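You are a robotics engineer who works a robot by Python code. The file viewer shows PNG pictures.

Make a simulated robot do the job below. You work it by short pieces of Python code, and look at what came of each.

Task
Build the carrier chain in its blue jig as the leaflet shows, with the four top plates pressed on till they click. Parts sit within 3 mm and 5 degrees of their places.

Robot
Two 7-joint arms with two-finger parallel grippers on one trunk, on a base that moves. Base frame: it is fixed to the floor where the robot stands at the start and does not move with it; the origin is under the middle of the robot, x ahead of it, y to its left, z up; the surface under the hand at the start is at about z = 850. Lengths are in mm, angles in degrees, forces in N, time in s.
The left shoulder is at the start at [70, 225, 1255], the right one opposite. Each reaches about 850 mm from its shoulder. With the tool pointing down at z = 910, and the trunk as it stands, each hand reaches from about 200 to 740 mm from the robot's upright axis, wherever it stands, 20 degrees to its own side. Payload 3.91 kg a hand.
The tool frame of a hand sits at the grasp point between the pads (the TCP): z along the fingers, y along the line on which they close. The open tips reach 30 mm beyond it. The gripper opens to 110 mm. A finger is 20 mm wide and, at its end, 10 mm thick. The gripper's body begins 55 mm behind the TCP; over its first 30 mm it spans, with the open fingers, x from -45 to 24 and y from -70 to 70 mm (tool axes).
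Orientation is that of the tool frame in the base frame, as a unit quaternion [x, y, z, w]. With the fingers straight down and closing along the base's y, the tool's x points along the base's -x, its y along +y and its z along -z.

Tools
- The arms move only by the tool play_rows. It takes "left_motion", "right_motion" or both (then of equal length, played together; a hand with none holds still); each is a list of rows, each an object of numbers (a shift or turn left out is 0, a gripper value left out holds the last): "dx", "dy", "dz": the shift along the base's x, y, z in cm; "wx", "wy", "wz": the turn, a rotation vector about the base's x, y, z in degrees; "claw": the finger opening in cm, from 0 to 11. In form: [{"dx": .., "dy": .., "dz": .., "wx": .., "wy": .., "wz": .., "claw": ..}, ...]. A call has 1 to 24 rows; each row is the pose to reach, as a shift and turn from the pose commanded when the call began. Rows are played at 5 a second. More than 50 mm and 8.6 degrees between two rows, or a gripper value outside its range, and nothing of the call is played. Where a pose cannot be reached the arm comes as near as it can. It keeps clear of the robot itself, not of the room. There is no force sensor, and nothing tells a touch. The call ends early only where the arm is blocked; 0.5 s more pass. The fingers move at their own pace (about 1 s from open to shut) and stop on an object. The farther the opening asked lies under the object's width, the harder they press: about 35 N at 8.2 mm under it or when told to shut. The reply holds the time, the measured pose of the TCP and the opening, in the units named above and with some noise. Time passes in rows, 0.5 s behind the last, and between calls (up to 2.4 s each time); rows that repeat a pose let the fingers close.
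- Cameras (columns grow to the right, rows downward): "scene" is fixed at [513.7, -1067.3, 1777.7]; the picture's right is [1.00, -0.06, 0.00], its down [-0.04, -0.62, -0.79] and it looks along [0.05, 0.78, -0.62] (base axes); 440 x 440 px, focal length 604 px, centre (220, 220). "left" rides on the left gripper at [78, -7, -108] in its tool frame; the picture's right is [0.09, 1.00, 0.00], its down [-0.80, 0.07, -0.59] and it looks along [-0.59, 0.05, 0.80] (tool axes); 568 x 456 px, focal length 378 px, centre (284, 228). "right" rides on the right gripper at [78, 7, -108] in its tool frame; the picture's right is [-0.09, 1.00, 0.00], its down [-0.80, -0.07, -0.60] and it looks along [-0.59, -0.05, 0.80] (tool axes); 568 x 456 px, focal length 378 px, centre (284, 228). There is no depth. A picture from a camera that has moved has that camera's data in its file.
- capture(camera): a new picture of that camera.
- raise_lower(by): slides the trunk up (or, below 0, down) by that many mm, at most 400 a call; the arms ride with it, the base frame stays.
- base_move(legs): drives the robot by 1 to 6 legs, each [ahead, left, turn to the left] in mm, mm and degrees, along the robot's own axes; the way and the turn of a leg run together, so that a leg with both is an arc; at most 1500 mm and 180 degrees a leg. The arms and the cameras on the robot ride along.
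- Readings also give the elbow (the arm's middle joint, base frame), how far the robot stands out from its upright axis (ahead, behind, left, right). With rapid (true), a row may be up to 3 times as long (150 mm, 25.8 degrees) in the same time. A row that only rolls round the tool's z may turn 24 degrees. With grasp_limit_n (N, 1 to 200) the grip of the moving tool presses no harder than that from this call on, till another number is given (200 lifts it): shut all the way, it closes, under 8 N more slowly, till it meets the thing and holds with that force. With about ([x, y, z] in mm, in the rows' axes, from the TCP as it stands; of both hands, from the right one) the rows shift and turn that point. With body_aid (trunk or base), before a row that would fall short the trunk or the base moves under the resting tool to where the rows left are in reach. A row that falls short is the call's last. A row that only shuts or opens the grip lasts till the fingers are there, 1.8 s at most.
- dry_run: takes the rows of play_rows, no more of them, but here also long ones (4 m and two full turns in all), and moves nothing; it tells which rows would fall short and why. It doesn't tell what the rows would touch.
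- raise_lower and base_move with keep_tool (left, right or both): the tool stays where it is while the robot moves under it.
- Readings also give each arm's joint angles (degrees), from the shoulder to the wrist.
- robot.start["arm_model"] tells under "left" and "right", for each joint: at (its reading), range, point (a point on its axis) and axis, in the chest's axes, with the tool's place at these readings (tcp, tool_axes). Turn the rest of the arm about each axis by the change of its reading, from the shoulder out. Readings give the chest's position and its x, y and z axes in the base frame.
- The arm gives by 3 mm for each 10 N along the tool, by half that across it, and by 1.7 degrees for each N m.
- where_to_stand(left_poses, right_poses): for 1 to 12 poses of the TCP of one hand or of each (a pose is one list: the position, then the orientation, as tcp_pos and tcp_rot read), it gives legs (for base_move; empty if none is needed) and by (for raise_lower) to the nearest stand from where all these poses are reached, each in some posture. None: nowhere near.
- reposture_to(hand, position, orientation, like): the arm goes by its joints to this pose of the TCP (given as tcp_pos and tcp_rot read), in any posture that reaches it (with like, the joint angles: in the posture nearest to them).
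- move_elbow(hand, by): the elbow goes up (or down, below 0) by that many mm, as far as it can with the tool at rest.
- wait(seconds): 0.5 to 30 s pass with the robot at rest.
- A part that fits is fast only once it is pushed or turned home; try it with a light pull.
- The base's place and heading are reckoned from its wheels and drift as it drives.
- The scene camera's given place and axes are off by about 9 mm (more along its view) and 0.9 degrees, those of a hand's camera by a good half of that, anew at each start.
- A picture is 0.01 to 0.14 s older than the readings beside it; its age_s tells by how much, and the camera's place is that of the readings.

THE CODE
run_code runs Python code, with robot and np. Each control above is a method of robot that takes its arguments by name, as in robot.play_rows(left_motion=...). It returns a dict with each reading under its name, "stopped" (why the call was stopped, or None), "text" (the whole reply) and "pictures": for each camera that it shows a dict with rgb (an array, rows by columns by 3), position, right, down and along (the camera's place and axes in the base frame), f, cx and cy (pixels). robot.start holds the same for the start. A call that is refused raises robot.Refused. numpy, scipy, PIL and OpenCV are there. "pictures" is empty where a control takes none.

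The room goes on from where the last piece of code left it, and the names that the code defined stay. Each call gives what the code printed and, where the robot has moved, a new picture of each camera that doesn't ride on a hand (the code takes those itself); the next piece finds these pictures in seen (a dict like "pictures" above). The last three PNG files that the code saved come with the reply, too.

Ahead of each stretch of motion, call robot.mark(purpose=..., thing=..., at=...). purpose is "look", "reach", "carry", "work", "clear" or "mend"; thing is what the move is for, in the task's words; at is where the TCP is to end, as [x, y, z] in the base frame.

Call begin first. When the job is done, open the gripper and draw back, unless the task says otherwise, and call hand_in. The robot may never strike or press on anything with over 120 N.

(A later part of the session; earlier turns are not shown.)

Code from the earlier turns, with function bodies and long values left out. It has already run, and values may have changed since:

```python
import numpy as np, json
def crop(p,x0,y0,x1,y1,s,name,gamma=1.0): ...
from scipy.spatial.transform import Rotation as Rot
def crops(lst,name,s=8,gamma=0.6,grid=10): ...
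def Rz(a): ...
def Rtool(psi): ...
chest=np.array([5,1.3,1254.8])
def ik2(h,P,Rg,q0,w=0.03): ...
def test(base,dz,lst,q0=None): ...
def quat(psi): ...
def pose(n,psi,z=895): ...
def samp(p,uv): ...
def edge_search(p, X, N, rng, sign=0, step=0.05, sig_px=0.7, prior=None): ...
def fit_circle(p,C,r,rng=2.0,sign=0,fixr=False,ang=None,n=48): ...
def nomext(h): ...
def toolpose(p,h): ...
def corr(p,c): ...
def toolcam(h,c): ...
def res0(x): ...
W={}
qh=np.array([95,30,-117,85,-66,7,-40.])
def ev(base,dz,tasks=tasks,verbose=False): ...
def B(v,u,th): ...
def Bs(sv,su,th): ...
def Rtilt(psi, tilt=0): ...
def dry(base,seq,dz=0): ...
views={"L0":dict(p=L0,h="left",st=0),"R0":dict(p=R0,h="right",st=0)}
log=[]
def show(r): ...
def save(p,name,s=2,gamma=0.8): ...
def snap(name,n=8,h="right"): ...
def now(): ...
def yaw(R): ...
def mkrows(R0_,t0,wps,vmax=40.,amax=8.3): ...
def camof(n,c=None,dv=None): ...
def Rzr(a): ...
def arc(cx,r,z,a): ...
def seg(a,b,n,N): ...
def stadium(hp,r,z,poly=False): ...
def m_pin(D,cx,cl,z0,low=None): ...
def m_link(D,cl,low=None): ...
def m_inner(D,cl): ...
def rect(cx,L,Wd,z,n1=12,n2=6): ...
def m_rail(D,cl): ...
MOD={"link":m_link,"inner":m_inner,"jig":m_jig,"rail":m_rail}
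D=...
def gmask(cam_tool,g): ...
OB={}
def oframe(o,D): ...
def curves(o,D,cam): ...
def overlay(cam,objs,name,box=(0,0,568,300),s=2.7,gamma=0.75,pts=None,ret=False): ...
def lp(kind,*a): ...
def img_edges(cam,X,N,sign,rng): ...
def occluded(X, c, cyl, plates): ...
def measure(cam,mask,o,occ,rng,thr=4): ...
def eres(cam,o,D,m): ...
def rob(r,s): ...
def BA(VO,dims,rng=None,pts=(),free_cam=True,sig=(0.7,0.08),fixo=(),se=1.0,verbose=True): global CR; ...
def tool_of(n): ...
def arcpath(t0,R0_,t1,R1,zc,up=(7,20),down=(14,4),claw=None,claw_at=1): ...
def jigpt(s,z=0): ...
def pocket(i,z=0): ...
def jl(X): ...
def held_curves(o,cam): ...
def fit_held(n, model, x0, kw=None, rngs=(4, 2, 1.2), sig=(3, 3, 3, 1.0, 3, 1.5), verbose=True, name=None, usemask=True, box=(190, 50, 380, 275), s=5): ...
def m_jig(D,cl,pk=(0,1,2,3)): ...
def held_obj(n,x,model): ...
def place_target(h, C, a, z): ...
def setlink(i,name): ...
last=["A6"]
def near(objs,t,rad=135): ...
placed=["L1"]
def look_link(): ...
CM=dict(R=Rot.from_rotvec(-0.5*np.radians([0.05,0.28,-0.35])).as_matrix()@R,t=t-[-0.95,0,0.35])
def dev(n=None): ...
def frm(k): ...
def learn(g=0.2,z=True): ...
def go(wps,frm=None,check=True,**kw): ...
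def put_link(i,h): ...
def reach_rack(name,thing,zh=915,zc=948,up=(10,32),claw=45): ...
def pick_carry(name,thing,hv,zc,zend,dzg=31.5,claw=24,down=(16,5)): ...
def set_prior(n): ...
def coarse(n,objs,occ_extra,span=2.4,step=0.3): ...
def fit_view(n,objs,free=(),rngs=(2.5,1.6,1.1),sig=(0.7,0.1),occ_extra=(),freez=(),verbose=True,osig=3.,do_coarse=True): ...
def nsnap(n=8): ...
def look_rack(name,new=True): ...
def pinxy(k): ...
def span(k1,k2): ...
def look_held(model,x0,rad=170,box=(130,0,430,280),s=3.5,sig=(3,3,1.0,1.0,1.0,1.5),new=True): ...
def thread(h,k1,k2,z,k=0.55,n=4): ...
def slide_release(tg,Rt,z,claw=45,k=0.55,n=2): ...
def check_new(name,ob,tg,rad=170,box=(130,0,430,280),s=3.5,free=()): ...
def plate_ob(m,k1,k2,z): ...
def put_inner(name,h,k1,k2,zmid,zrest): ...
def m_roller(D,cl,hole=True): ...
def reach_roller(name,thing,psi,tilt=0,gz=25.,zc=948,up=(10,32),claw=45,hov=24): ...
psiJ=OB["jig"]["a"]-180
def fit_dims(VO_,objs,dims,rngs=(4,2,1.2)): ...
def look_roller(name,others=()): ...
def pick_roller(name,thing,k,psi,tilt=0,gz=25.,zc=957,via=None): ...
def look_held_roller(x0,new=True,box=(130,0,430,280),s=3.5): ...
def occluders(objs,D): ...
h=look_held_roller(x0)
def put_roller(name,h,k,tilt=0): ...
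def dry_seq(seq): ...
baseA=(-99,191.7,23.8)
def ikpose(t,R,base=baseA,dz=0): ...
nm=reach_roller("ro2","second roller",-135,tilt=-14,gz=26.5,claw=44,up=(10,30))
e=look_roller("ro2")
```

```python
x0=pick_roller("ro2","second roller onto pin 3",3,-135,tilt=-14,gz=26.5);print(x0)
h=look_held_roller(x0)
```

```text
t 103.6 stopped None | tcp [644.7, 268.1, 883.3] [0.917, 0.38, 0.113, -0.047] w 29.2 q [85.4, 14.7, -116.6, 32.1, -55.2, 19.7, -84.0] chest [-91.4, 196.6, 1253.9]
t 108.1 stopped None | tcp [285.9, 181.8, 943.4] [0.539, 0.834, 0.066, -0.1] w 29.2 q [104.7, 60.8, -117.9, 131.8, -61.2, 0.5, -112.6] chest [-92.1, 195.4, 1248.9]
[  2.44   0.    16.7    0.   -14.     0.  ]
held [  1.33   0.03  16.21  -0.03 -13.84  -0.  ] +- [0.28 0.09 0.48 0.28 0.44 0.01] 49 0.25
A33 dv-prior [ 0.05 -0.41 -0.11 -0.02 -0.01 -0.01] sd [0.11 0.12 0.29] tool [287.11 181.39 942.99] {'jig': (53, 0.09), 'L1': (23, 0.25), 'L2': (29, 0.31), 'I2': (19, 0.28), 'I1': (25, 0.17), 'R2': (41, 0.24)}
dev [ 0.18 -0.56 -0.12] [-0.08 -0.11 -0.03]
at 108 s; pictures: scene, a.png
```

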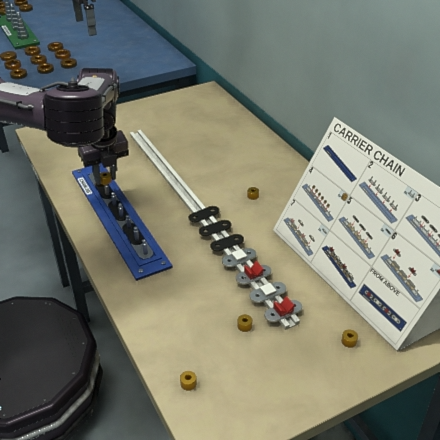

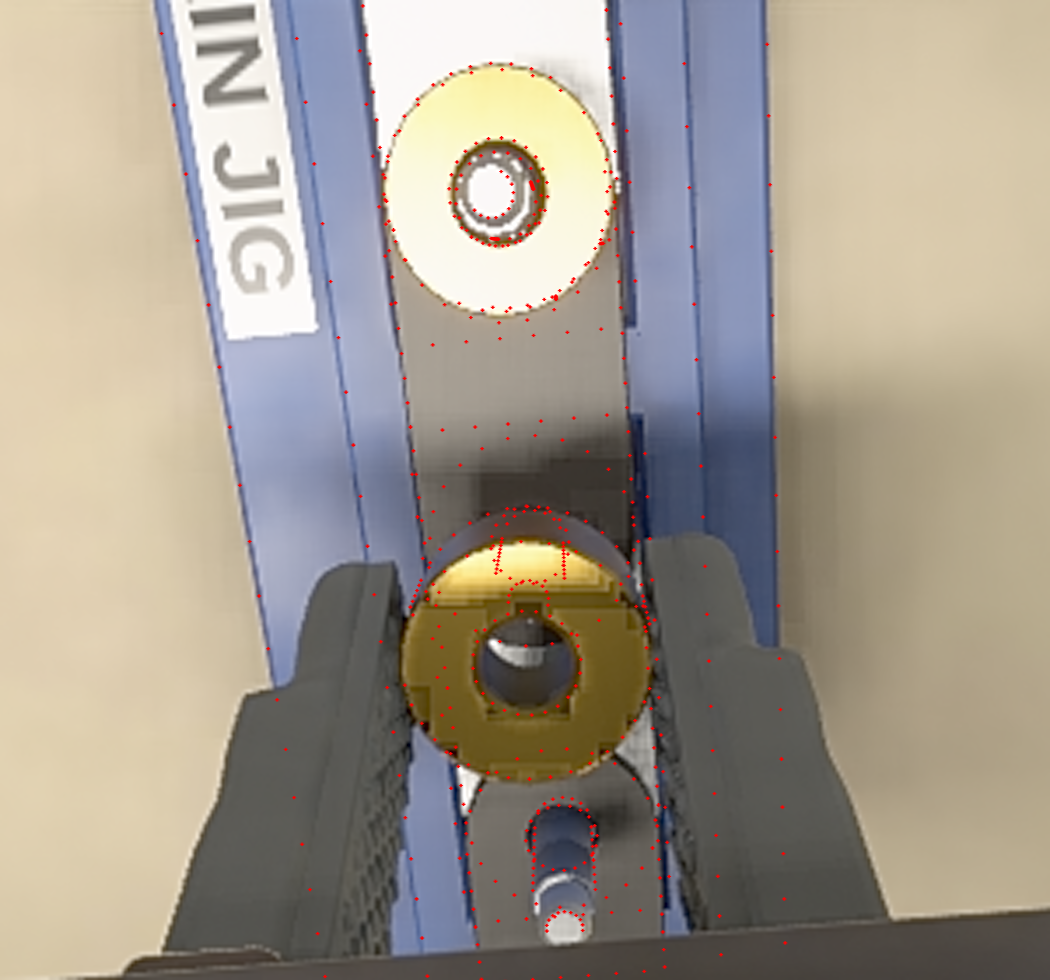

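```python
put_roller("R3",h,3,tilt=-14)
```

```text
A33 dv-prior [ 0.03 -0.4  -0.14 -0.02 -0.02 -0.03] sd [0.12 0.13 0.33] tool [287.09 181.4  942.96] {'jig': (53, 0.07), 'L1': (23, 0.2), 'L2': (29, 0.25), 'I2': (18, 0.26), 'I1': (25, 0.19), 'R2': (41, 0.24)}
   L1 [253.6  256.23 864.25] 114.36
   L2 [294.85 165.13 864.25] 115.17
correction [ -0.76   1.58 -16.84]
t 109.5 stopped None | tcp [287.0, 182.5, 926.1] [0.539, 0.834, 0.066, -0.1] w 29.2 q [102.5, 59.5, -119.9, 130.1, -58.4, -1.9, -114.0] chest [-93.0, 195.7, 1251.6]
held [  1.53  -0.04  15.94  -0.03 -13.86  -0.  ] +- [0.29 0.1  0.48 0.28 0.46 0.01] 43 0.17
A34 dv-prior [ 0.1   0.1   0.18 -0.03 -0.02 -0.04] sd [0.09 0.09 0.29] tool [286.83 183.13 926.1 ] {'jig': (50, 0.08), 'L1': (22, 0.29), 'L2': (17, 0.19), 'I2': (19, 0.19), 'I1': (22, 0.21), 'R2': (41, 0.24)}
dev [ 0.57 -0.09 -0.08] [-0.09 -0.21 -0.08]
off [ 0.51  0.15 -0.01]
t 111.3 stopped None | tcp [285.2, 183.1, 905.8] [0.538, 0.834, 0.064, -0.104] w 43.1 q [99.4, 58.7, -121.0, 128.2, -55.9, -4.0, -115.9] chest [-92.8, 195.7, 1251.6]
A35 dv-prior [-0.16 -0.2  -0.1  -0.03 -0.01 -0.09] sd [0.06 0.06 0.24] tool [285.72 182.83 905.26] {'jig': (56, 0.08), 'L1': (19, 0.22), 'L2': (34, 0.19), 'I2': (9, 0.4), 'I1': (22, 0.29), 'R2': (40, 0.21), 'R3': (39, 0.21)}
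   R3 [283.78 188.27 890.47] 0.0
in jig [75.79  0.65 27.15] tool off [-0.61 -0.15 -0.05]
dev [-0.36 -0.19 -0.09] [-0.    0.17 -0.13]
at 111 s; pictures: scene, a.png, b.png
```

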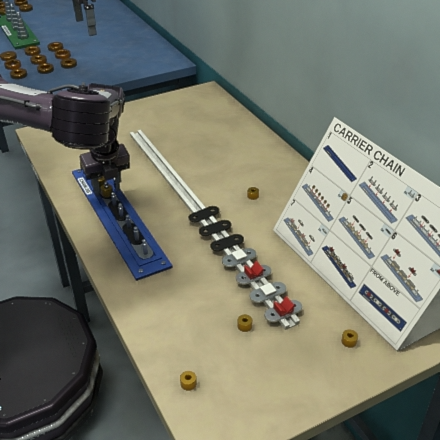

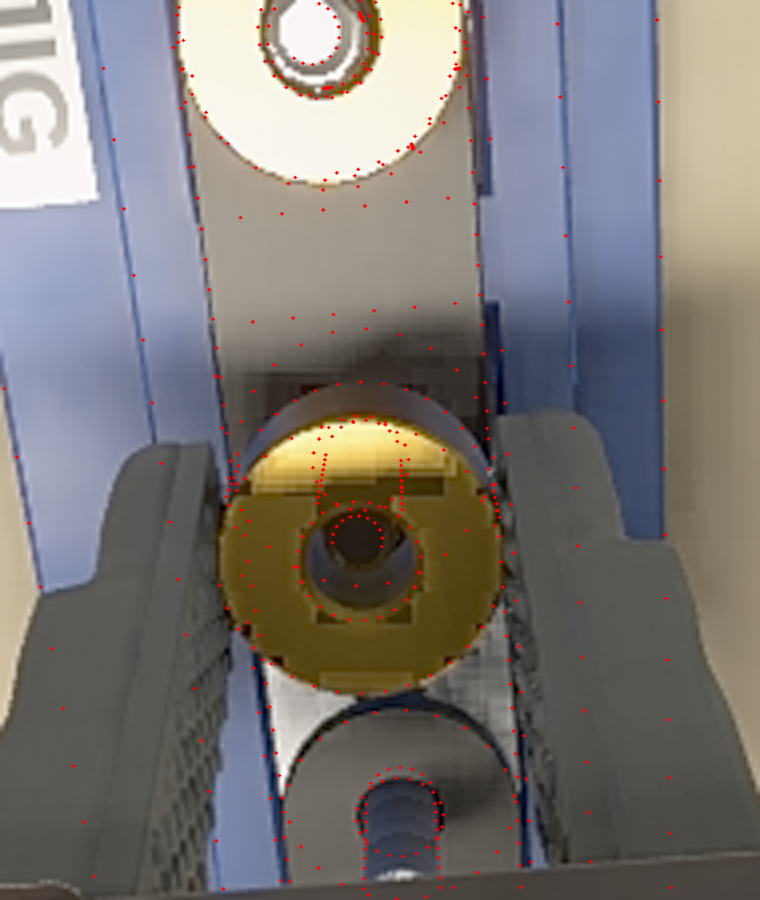

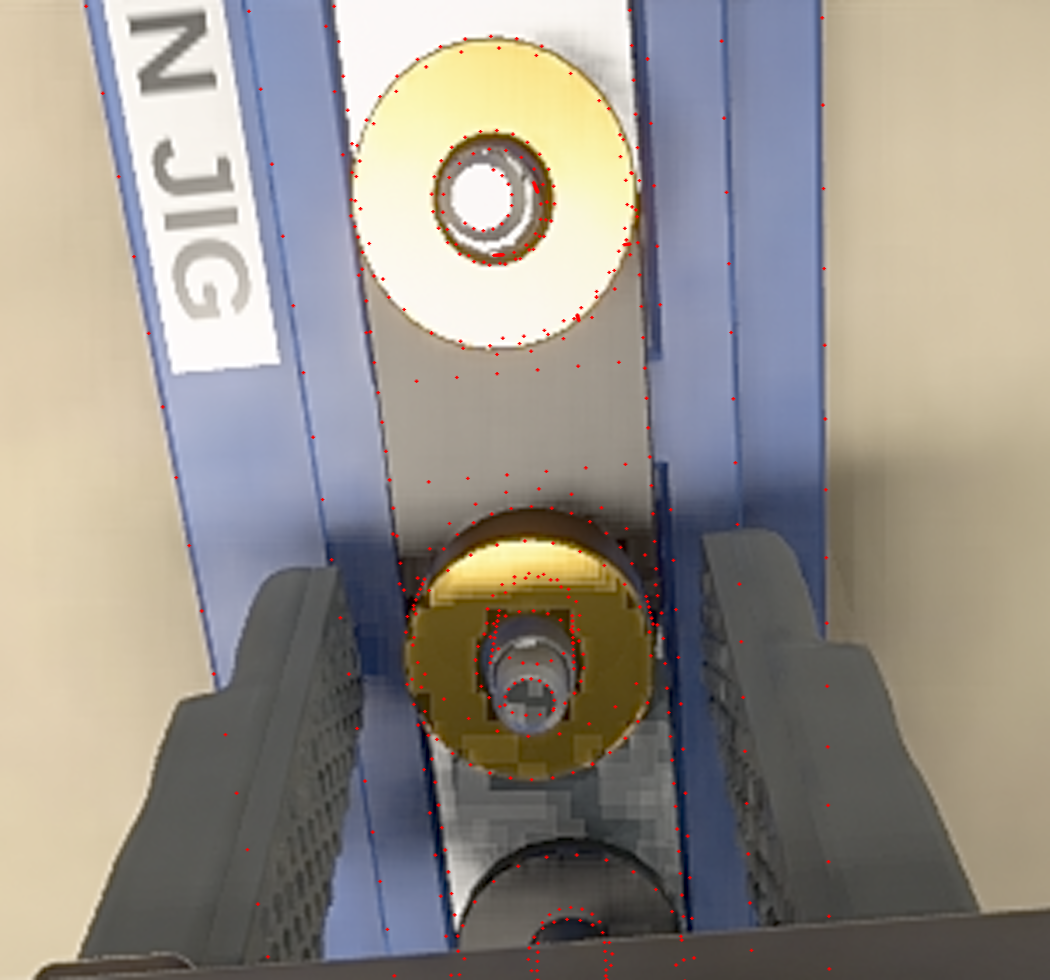

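```python
OB["R3"]["z"]=889.5
nm=reach_roller("ro3","third roller",-120,tilt=-14,gz=26.5,claw=44,up=(10,30))
e=look_roller("ro3");print(e,tool_of(nm)[1]-CM["t"])
assert e<0.4
x0=pick_roller("ro3","third roller onto pin 4",4,-120,tilt=-14,gz=26.5);print(x0)
h=look_held_roller(x0)
```

```text
t 115.3 stopped None | tcp [652.6, 168.8, 907.5] [0.86, 0.495, 0.105, -0.061] w 43.1 q [90.7, 30.5, -117.4, 43.9, -56.3, 23.6, -104.3] chest [-91.9, 195.2, 1251.8]
ro3 [653.42 176.14] 61 0.17
0.19276258846347297 [ 0.63 -0.76 -0.25]
t 117.5 stopped None | tcp [649.5, 172.3, 885.7] [0.857, 0.501, 0.103, -0.062] w 29.5 q [88.0, 29.3, -117.7, 42.1, -54.2, 23.6, -104.5] chest [-91.6, 195.3, 1251.8]
t 121.7 stopped None | tcp [307.6, 137.8, 943.5] [0.537, 0.834, 0.067, -0.103] w 29.5 q [105.5, 71.1, -119.0, 130.6, -63.9, 2.2, -123.6] chest [-92.5, 195.8, 1252.2]
[  2.44  -0.    16.7    0.   -14.     0.  ]
held [  1.4    0.1   16.67  -0.04 -13.79  -0.  ] +- [0.27 0.1  0.45 0.28 0.42 0.01] 49 0.11
A37 dv-prior [-0.75  0.51  0.78 -0.01  0.03  0.05] sd [0.12 0.13 0.29] tool [307.4  137.67 944.25] {'jig': (58, 0.1), 'L2': (31, 0.38), 'L3': (27, 0.32), 'I2': (31, 0.38), 'I1': (20, 0.3), 'R3': (39, 0.16)}
dev [-0.72  1.01  1.13] [0.18 0.04 0.15]
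at 122 s; pictures: scene, a.png
```

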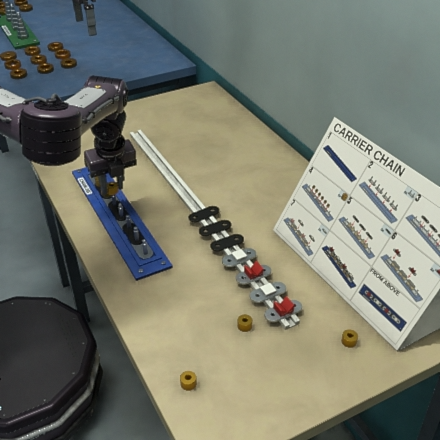

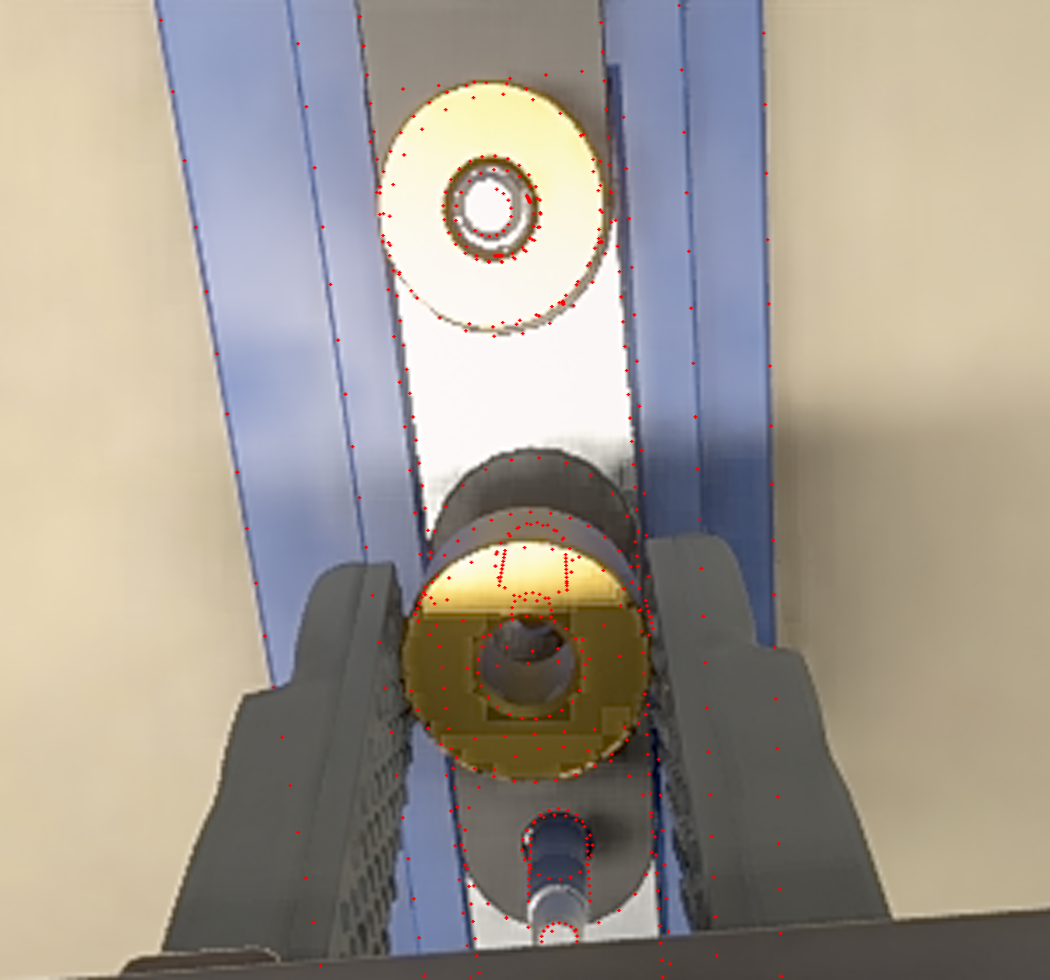

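```python
put_roller("R4",h,4,tilt=-14)
```

```text
A37 dv-prior [-0.78  0.4   0.71 -0.    0.01  0.  ] sd [0.13 0.13 0.31] tool [307.36 137.57 944.18] {'jig': (58, 0.1), 'L2': (34, 0.18), 'L3': (28, 0.17), 'I2': (33, 0.33), 'I1': (20, 0.22), 'R3': (42, 0.27)}
   L2 [294.76 165.43 864.25] 115.14
   L3 [336.04  73.54 864.25] 114.27
correction [  0.13   0.26 -17.63]
t 123.0 stopped None | tcp [308.8, 137.8, 926.7] [0.538, 0.835, 0.063, -0.101] w 29.5 q [102.9, 69.7, -120.1, 129.0, -61.8, 0.1, -124.5] chest [-92.4, 195.9, 1252.2]
held [  1.59   0.1   16.06  -0.05 -13.65  -0.  ] +- [0.28 0.1  0.5  0.28 0.44 0.01] 47 0.17
A38 dv-prior [-0.69  0.38  0.73 -0.   -0.    0.02] sd [0.1  0.1  0.33] tool [307.65 137.89 926.76] {'jig': (52, 0.15), 'L2': (33, 0.22), 'L3': (12, 0.2), 'I2': (28, 0.34), 'I1': (17, 0.17), 'R3': (41, 0.29)}
dev [-0.18  0.45  0.68] [-0.14  0.17  0.17]
off [0.15 0.06 0.21]
t 124.5 stopped None | tcp [307.1, 139.0, 903.7] [0.538, 0.834, 0.068, -0.101] w 43.0 q [103.7, 68.6, -125.2, 127.9, -57.2, -1.8, -125.9] chest [-91.6, 194.7, 1247.5]
A39 dv-prior [-0.51 -0.06 -0.05  0.01  0.01  0.01] sd [0.07 0.07 0.28] tool [307.27 137.95 904.93] {'jig': (55, 0.12), 'L2': (46, 0.17), 'I2': (27, 0.56), 'I1': (10, 0.21), 'R3': (39, 0.29), 'R4': (43, 0.15)}
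   R4 [305.22 143.14 891.08] -0.0
in jig [25.84 -0.33 27.76] tool off [-0.22  0.13 -0.81]
dev [-0.3   0.33 -0.52] [ 0.13 -0.2   0.06]
at 125 s; pictures: scene, a.png, b.png
```

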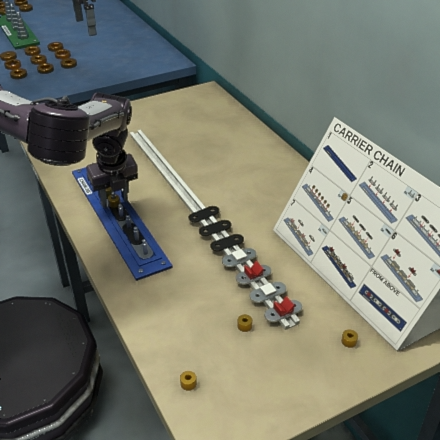

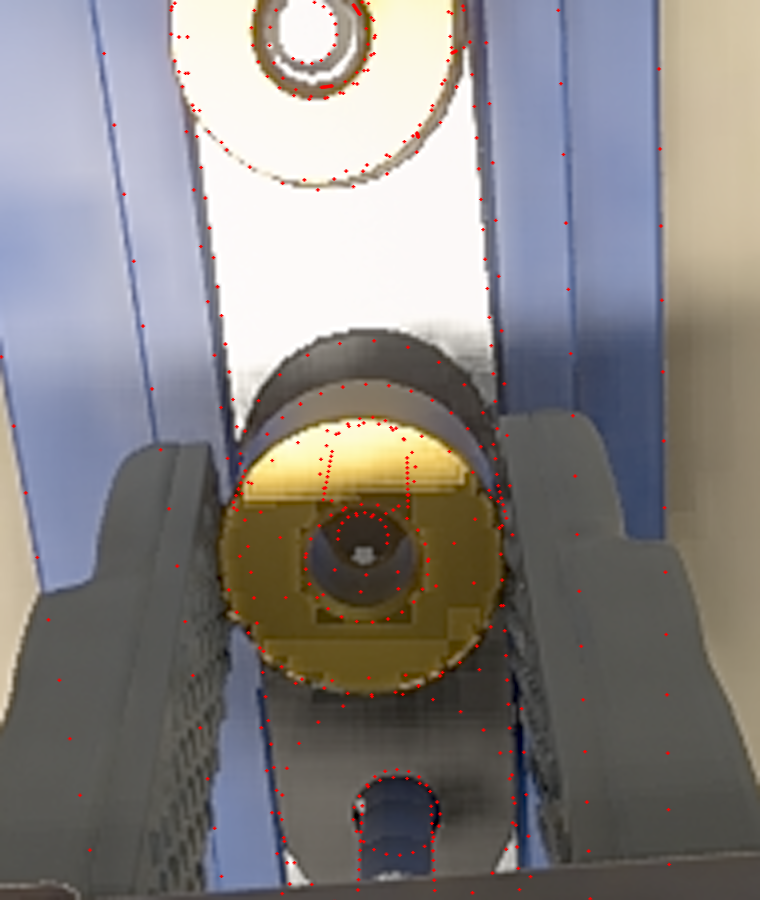

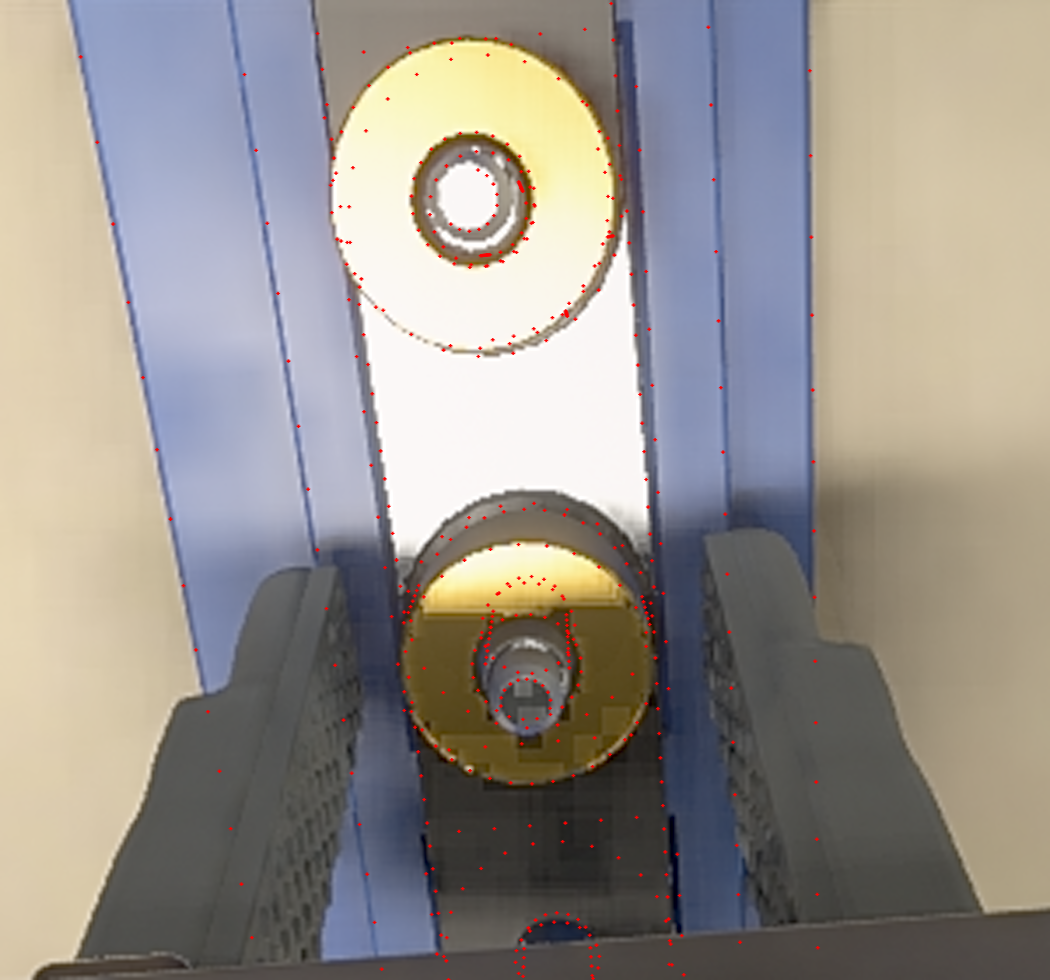

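```python
OB["R4"]["z"]=889.5
def toA(t,R,b):
    Q=Rz(baseA[2]-b[2]);return Q@(np.array(t,float)-[b[0],b[1],0])+[baseA[0],baseA[1],0],Q@R
def ro(n,z,psi,tl=0): return (np.array([OB[n]["x"],OB[n]["y"],z]),Rtilt(psi,tl))
def jp(s,z,tl=0): return (jigpt(s,z),Rtilt(psiJ,tl))
def rk(n,z): return (np.array([W[n][0]-2.5,W[n][1],z]),Rtool(-155.7))
for s in [(100,-270,24),(100,-260,27),(105,-270,29),(95,-250,26)]:
    b=Bs(*s);print(s,b)
    s0=(CM["t"]+[0,0,55],Rtilt(psiJ,0))
    for seq in ([ro("ro4",930,-90),ro("ro4",884,-90),jp(-25,950),jp(-25,904),ro("ro6",930,-120,-8),ro("ro6",884,-120,-8),jp(-75,950,-8),jp(-75,904,-8)],
                [jp(-75,950),ro("ro5",930,-110),ro("ro5",884,-110),ro("ro5",930,-110),jp(-125,955),jp(-125,904),jp(-125,950),rk("in6",930),rk("in6",892),jp(-100,950)],
                [rk("in4",930),rk("in4",892),jp(100,950),jp(100,915),rk("r2",940),rk("r2",892),jp(150,955),jp(150,905),jp(150,950),rk("w2",940),jp(-150,960),jp(-150,905)]):
        print("   ",dry_seq([s0]+[toA(*p,b) for p in seq]))
    print([ikpose(*p,b) for p in (jp(150,910),jp(-150,955),ro("ro5",930,-110),ro("ro6",884,-120,-8))])
```

```text
(100, -270, 24) (47, -28, 24)
    every row is in reach
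    every row is in reach
    every row is in reach
[(array([  92.,  -22., -108.,   83.,  -72.,    5.,  -75.]), np.float64(0.0), 1), (array([ 110.,   36., -119.,  136.,  -67.,   -0.,  -85.]), np.float64(0.0), 8), (array([  40.,  115.,  -70.,  119.,  -58.,    5., -127.]), np.float64(0.0), 25), (array([  84.,   43., -124.,   25.,  -60.,   37., -132.]), np.float64(0.0), 23)]
(100, -260, 27) (34, -27, 27)
    every row is in reach
    every row is in reach
    every row is in reach
[(array([  95.,  -18., -110.,   86.,  -69.,    6.,  -74.]), np.float64(0.0), 5), (array([ 110.,   42., -120.,  136.,  -68.,   -1.,  -87.]), np.float64(0.0), 8), (array([  42.,  118.,  -74.,  117.,  -56.,    6., -129.]), np.float64(0.0), 27), (array([  83.,   44., -129.,   21.,  -57.,   43., -130.]), np.float64(0.0), 18)]
(105, -270, 29) (37, -40, 29)
    every row is in reach
    every row is in reach
    every row is in reach
[(array([  95.,  -18., -110.,   84.,  -69.,    7.,  -73.]), np.float64(0.0), 5), (array([ 110.,   41., -120.,  136.,  -68.,   -1.,  -84.]), np.float64(0.0), 8), (array([  52.,  119.,  -81.,  119.,  -60.,    4., -129.]), np.float64(0.0), 24), (array([  83.,   50., -120.,   28.,  -61.,   34., -133.]), np.float64(0.0), 23)]
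(95, -250, 26) (28, -17, 26)
    every row is in reach
    every row is in reach
    every row is in reach
[(array([  95.,  -17., -110.,   88.,  -69.,    6.,  -74.]), np.float64(0.0), 6), (array([ 110.,   43., -121.,  136.,  -68.,   -1.,  -90.]), np.float64(0.0), 8), (array([  56.,  114.,  -81.,  114.,  -65.,    3., -133.]), np.float64(0.0), 19), (array([  82.,   41., -139.,   18.,  -49.,   52., -123.]), np.float64(0.0), 8)]
at 125 s; pictures: scene
```

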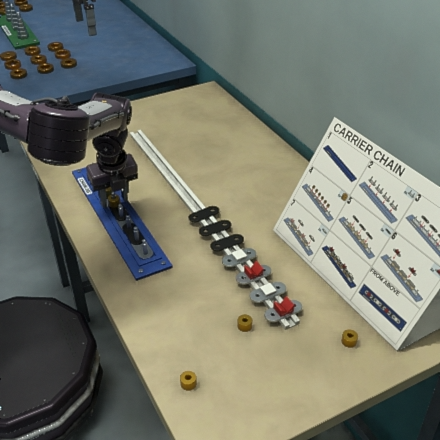

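```python
robot.mark(purpose="clear",thing="third roller",at=(CM["t"]+[0,0,60]).tolist())
t0,R0_=CM["t"].copy(),CM["R"].copy()
go([dict(t=t0+[0,0,10],R=R0_),dict(t=t0+[0,0,32],R=R0_),dict(t=t0+[0,0,60],R=Rtilt(psiJ,0),n=2)])
bx,by,bh=log[-1]["robot x, y, heading"];bt=(34,-27,27.);dth=bt[2]-bh
d=Rz(-(bh+dth/2))@[bt[0]-bx,bt[1]-by,0];print(bx,by,bh,d,dth)
rel=Rz(-bh)@(CM["t"]-[bx,by,0]);relR=Rz(-bh)@CM["R"]
robot.mark(purpose="reach",thing="fourth roller (step to the right-hand parts)",at=(Rz(bt[2])@rel+[bt[0],bt[1],0]).tolist())
r=robot.base_move(legs=[[float(d[0]),float(d[1]),float(dth)]]);show(r)
bx,by,bh=r["robot x, y, heading"];print(bx,by,bh);baseB=(bx,by,bh);ST=2
print("predicted",Rz(bh)@rel+[bx,by,0],yaw(Rz(bh)@relR))
R,t=now();CM["t"]=(t+np.array(r["right_tcp_pos"])+Rz(bh)@rel+[bx,by,0])/3;CM["R"]=R;print(t,yaw(R))
nm=nsnap();overlay(camof(nm),["jig","L4","I3","rail","in5","in6","ro4","ro5"],"a.png")
```

```text
t 125.9 stopped None | tcp [305.9, 137.2, 964.7] [0.542, 0.84, 0.002, -0.004] w 43.0 q [111.8, 58.1, -118.6, 132.8, -74.9, 1.7, -108.5] chest [-91.7, 194.3, 1247.5]
-99.0 191.6 23.8 [  26.38 -254.52    0.  ] 3.1999999999999993
t 128.3 stopped None | tcp [442.5, -60.7, 964.8] [0.519, 0.855, 0.001, 0.001] w 43.0 q [111.8, 57.8, -118.5, 133.0, -75.0, 1.3, -108.1] chest [40.0, -24.2, 1247.6]
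34.3 -25.6 26.8
predicted [443.08 -58.16 965.45] -62.72135184296208
[442.54 -59.85 964.88] -62.580367466618746
at 128 s; pictures: scene, a.png
```

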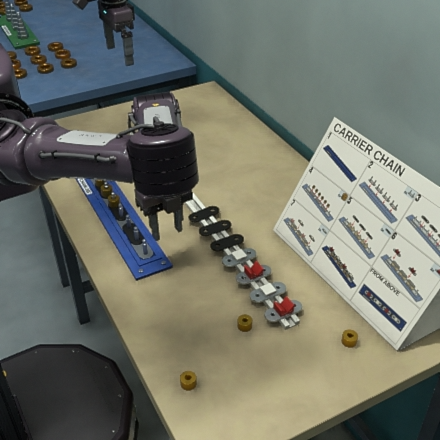

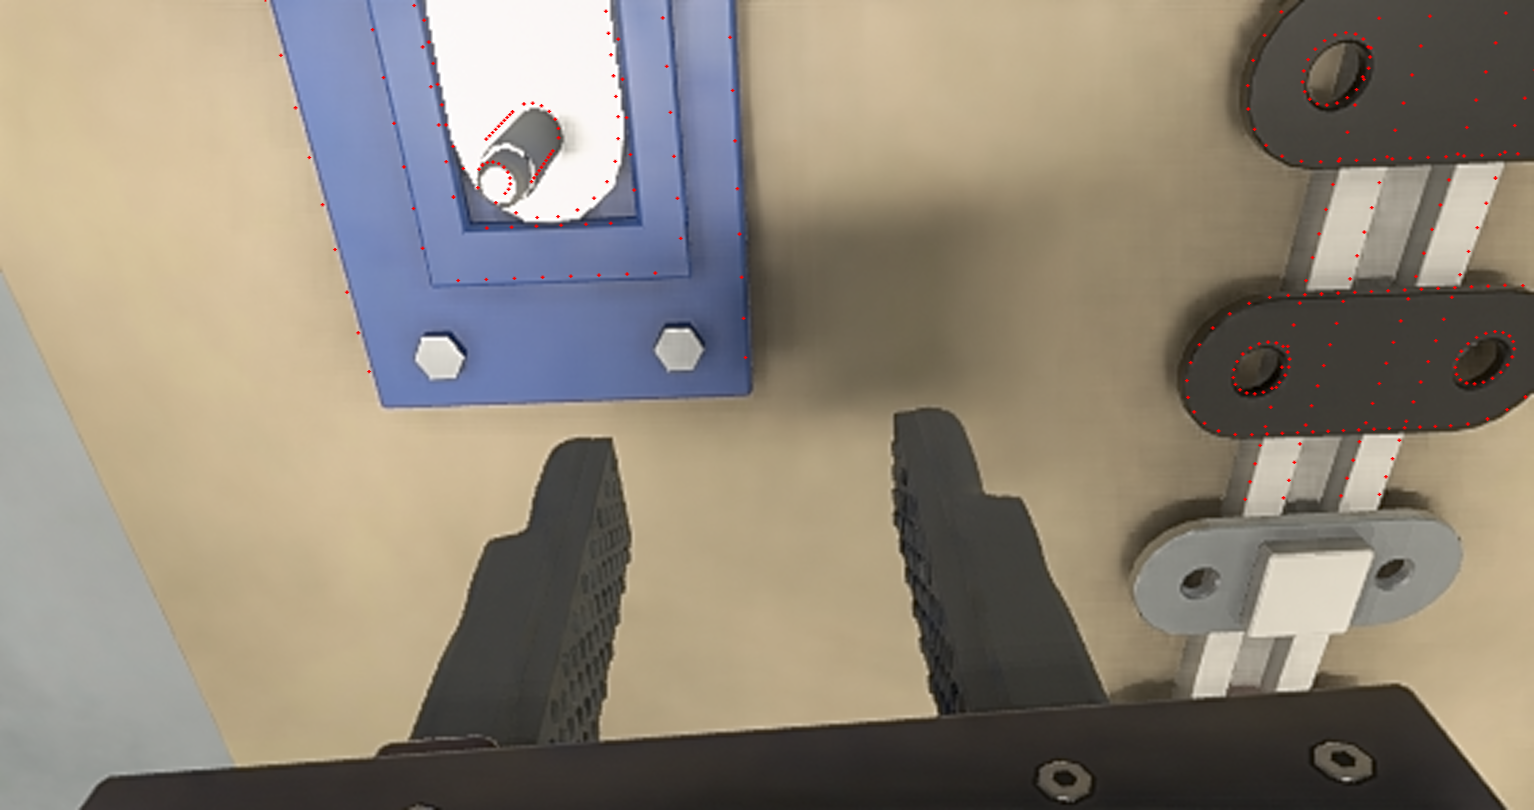

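```python
def m_rail(D,cl):
    return [(*seg([-620,y,0],[200,y,0],164,[0,s,0]),-1,0.7,"rail") for y,s in((D["ra"],1),(D["rb"],-1),(-D["rb"],1),(-D["ra"],-1))]
MOD["rail"]=m_rail
nm=last[0];cam=fit_view(nm,["jig","L4","in5","in6"],free=["in6"],sig=(3,0.25),rngs=(3,2,1.2))
def shift_map(nm,frac=1.0):
    v=views[nm];d=(v["dv"]-v["dv0"])*frac;t=toolpose(v["p"],"right")[1]+v["dv0"][:3];Q=Rzr(-d[5])
    for k,o in OB.items():
        p=Q@(np.array([o["x"],o["y"],0])-[t[0]+d[0],t[1]+d[1],0])+[t[0],t[1],0];o["x"],o["y"]=p[:2];o["a"]-=d[5]
    v["dv"]=v["dv"]-np.r_[d[0],d[1],0,0,0,d[5]];print("map shifted by",-d[[0,1,5]])
for k in("w1","r1","w2","r2"): OB[k]=dict(m="inner",x=W[k][0]-2.8,y=W[k][1]-0.8,a=24.3,z="zi")
shift_map(nm);psiJ=OB["jig"]["a"]-180
overlay(camof(nm),["jig","L4","I3","rail","in5","in6","w1"],"a.png")
crops([(views[nm]["p"],410,175,550,265)],"b.png",s=8,gamma=0.9)
```

```text
A40 dv-prior [-1.05  0.64 -0.41 -0.06 -0.02  0.19] sd [0.21 0.29 0.26] tool [441.57 -59.28 964.53] {'jig': (45, 0.17), 'L4': (59, 0.26), 'in5': (41, 0.24), 'in6': (83, 0.16)}
   in6 [573.95 -15.77 866.06] 24.56
map shifted by [ 1.05 -0.64 -0.19]
at 128 s; pictures: a.png, b.png
```

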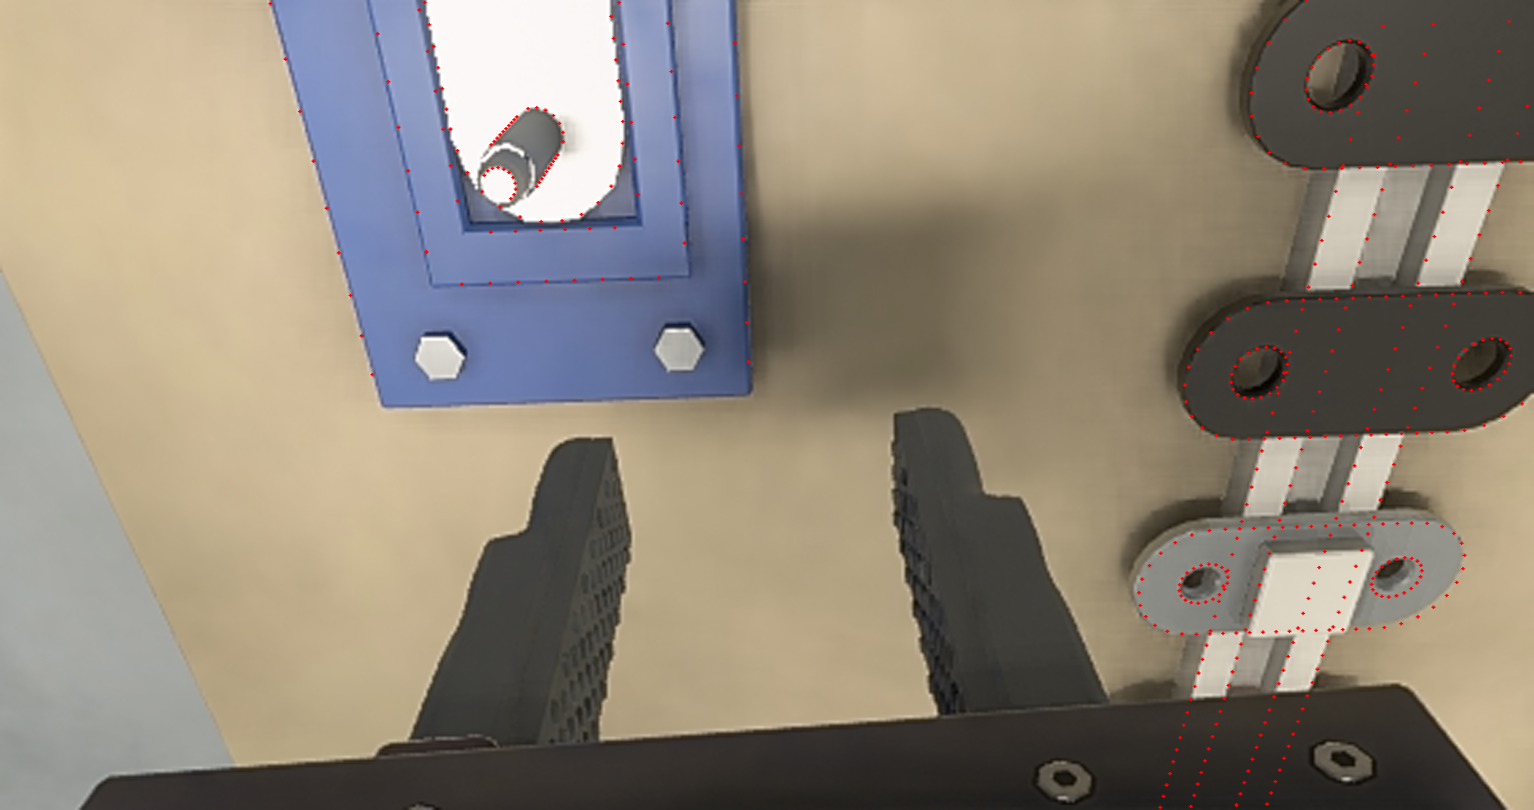

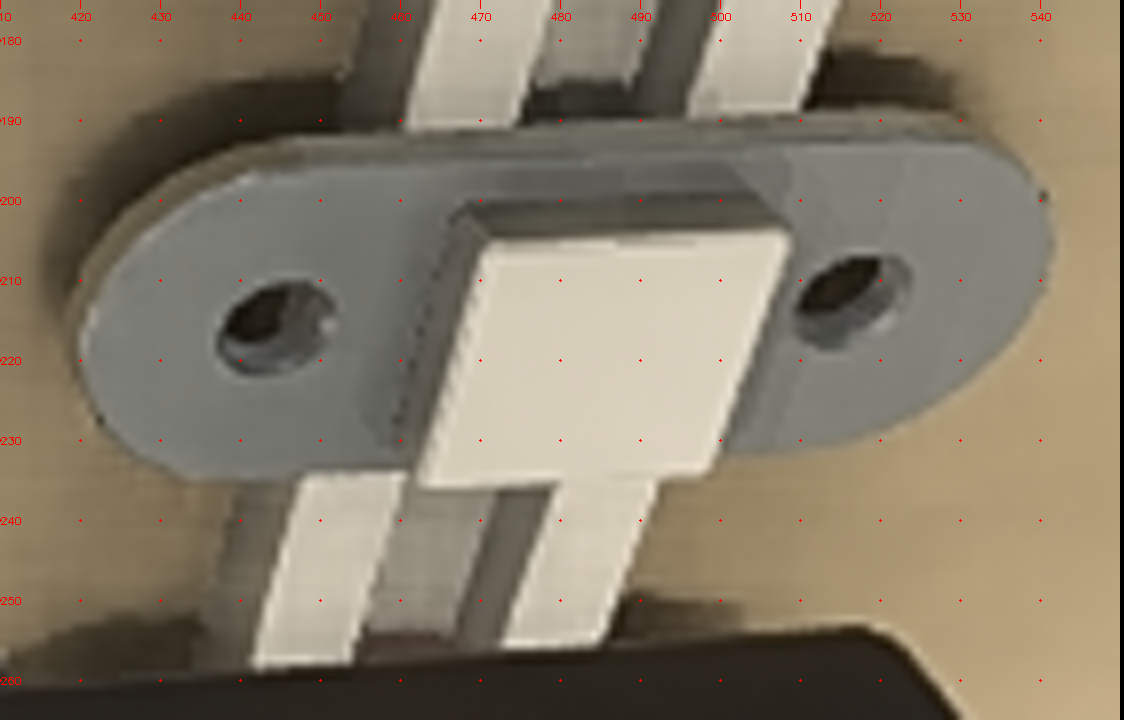

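```python
nm=reach_roller("ro4","fourth roller",-138,gz=25.,claw=44,up=(),zc=955)
e=look_roller("ro4");print(e,tool_of(nm)[1]-CM["t"])
crop(views[nm]["p"],150,0,500,200,4,"b.png",0.8)
```

```text
t 131.7 stopped None | tcp [591.7, -260.6, 907.5] [0.933, 0.36, 0.0, 0.001] w 43.0 q [103.7, 84.0, -119.7, 100.8, -73.9, -1.8, -89.1] chest [40.4, -23.8, 1251.4]
ro4 [ 593.41 -258.86] 71 0.17
0.19999999904014976 [-1.48 -0.12 -0.08]
at 132 s; pictures: scene, a.png, b.png
```

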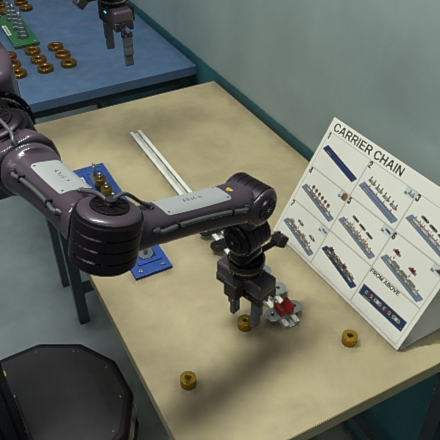

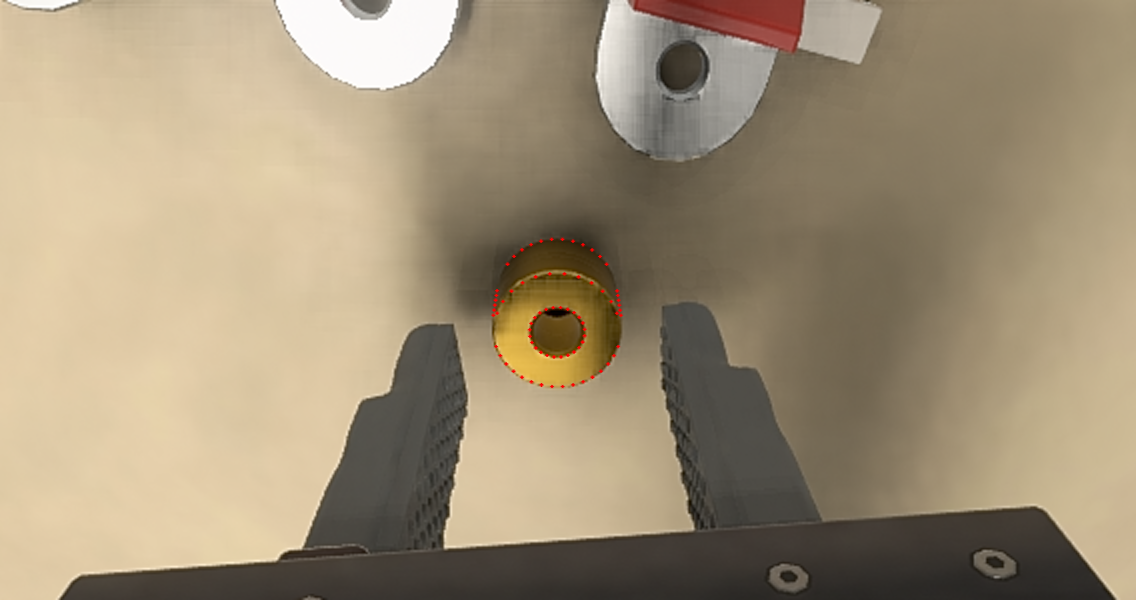

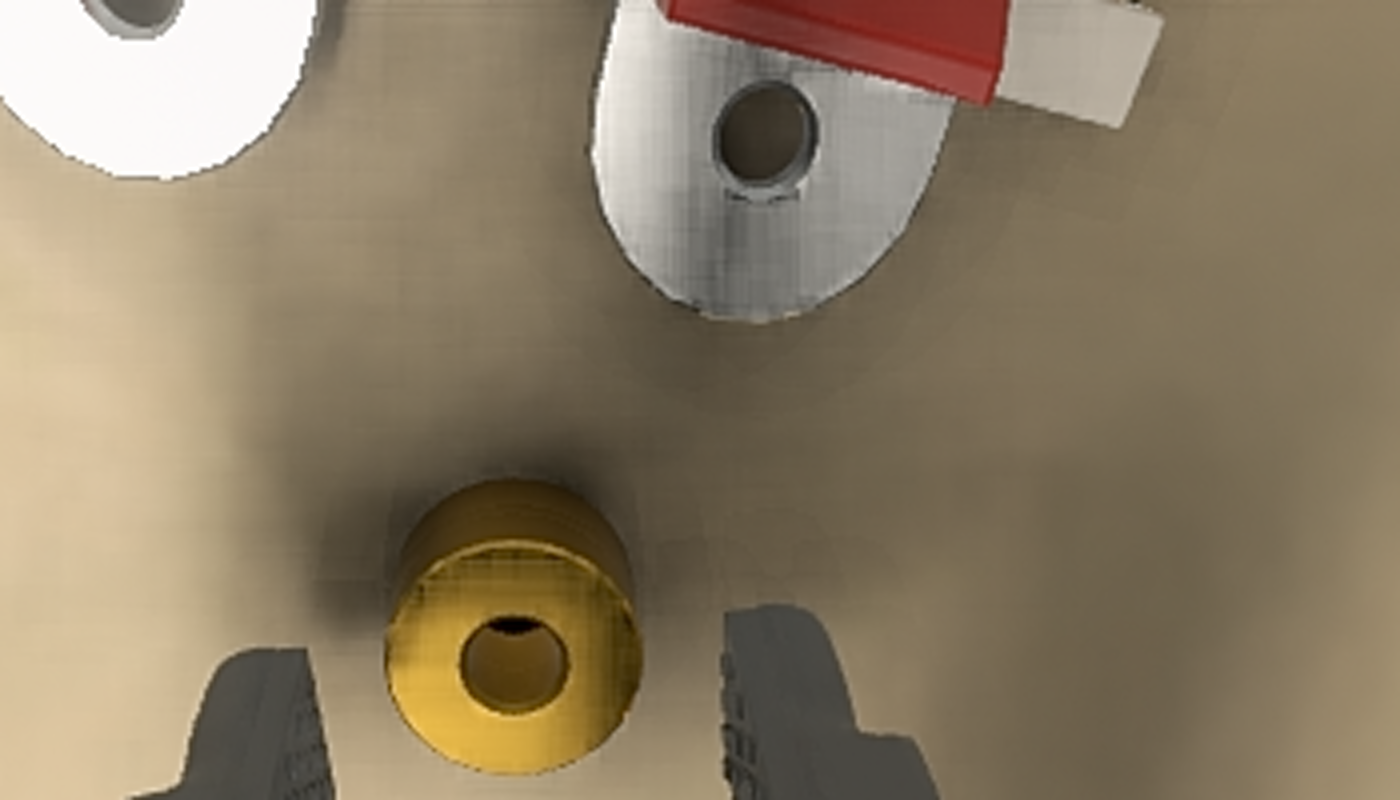

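```python
CM["t"]=CM["t"]+[-1.8,0,0];set_prior(nm);e=look_roller("ro4");print(tool_of(nm)[1]-CM["t"])
x0=pick_roller("ro4","fourth roller onto pin 5",5,-138);print(x0)
h=look_held_roller(x0)
```

```text
ro4 [ 592.51 -258.88] 71 0.18
[-0.58 -0.12 -0.08]
t 133.3 stopped None | tcp [592.4, -260.3, 884.0] [0.933, 0.36, -0.001, 0.0] w 29.0 q [100.4, 82.3, -121.0, 99.2, -69.3, -2.0, -89.2] chest [40.4, -23.8, 1251.4]
t 138.5 stopped None | tcp [328.3, 96.6, 942.3] [0.543, 0.84, -0.002, 0.004] w 29.0 q [105.5, 14.4, -112.5, 123.2, -66.9, 2.6, -71.0] chest [39.6, -23.0, 1249.0]
[ 0.   0.  14.9  0.   0.   0. ]
held [ 0.29  0.05 14.67  0.01  0.2  -0.  ] +- [0.25 0.09 0.41 0.28 0.45 0.01] 50 0.12
A42 dv-prior [ 0.78  1.34  0.04 -0.   -0.01 -0.07] sd [0.11 0.13 0.33] tool [328.48  97.4  942.18] {'jig': (58, 0.12), 'L2': (16, 0.32), 'L3': (26, 0.29), 'I3': (23, 0.21), 'I2': (39, 0.31), 'R4': (40, 0.15)}
dev [ 1.15  1.33 -0.22] [-0.41 -0.3  -0.  ]
at 139 s; pictures: scene, a.png
```

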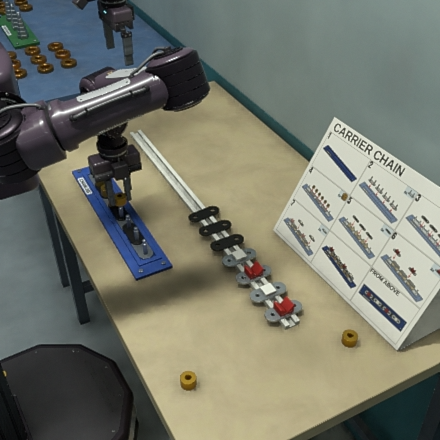

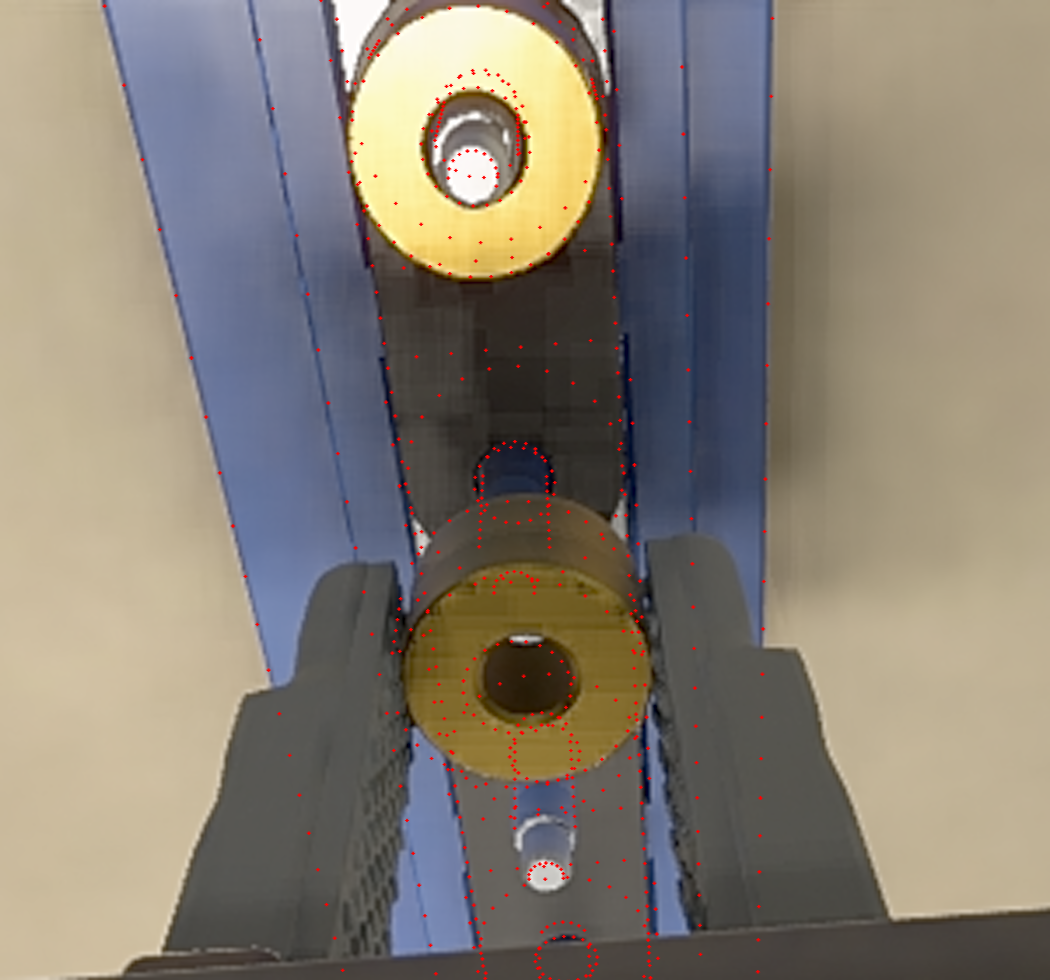

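```python
learn(0.5)
put_roller("R5",h,5)
```

```text
dev [ 0.92  1.06 -0.18] [-0.33 -0.24 -0.  ]
A42 dv-prior [ 0.77  1.31 -0.04  0.   -0.02 -0.08] sd [0.12 0.13 0.33] tool [328.46  97.36 942.1 ] {'jig': (59, 0.11), 'L2': (19, 0.2), 'L3': (27, 0.2), 'I3': (23, 0.19), 'I2': (37, 0.32), 'R4': (40, 0.17)}
   L2 [296.41 165.57 864.25] 114.97
   L3 [337.35  73.43 864.25] 114.15
correction [ -1.26  -1.42 -16.73]
t 139.8 stopped None | tcp [326.3, 95.0, 925.7] [0.543, 0.84, -0.001, -0.001] w 29.0 q [103.4, 14.4, -114.3, 122.6, -65.4, 0.0, -71.9] chest [39.5, -22.8, 1249.0]
held [ 0.44  0.07 14.44  0.01  0.15  0.  ] +- [0.25 0.08 0.41 0.28 0.43 0.01] 52 0.11
A43 dv-prior [ 0.82  0.76 -0.16  0.01 -0.01 -0.03] sd [0.09 0.11 0.33] tool [327.24  95.95 925.53] {'jig': (51, 0.09), 'L2': (19, 0.29), 'L3': (19, 0.32), 'I3': (14, 0.39), 'I2': (23, 0.32), 'R4': (42, 0.17)}
dev [0.28 0.27 0.06] [ 0.06  0.17 -0.01]
off [0.04 0.   0.16]
t 141.6 stopped None | tcp [326.4, 94.0, 904.4] [0.542, 0.84, 0.0, 0.001] w 43.1 q [100.9, 13.2, -116.6, 120.7, -64.1, -2.9, -73.0] chest [39.6, -23.0, 1249.0]
A44 dv-prior [ 1.15  0.32  0.32 -0.01 -0.01 -0.11] sd [0.06 0.09 0.24] tool [327.68  95.15 904.71] {'jig': (61, 0.15), 'L2': (19, 0.11), 'L3': (36, 0.21), 'I3': (18, 0.3), 'I2': (20, 0.38), 'R4': (42, 0.17), 'R5': (39, 0.1)}
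   R5 [327.37  96.42 889.76] -0.03
in jig [-24.97   0.01  26.44] tool off [ 0.47 -0.79  0.13]
dev [ 0.6  -0.67  0.16] [-0.05 -0.01  0.03]
at 142 s; pictures: scene, a.png, b.png
```

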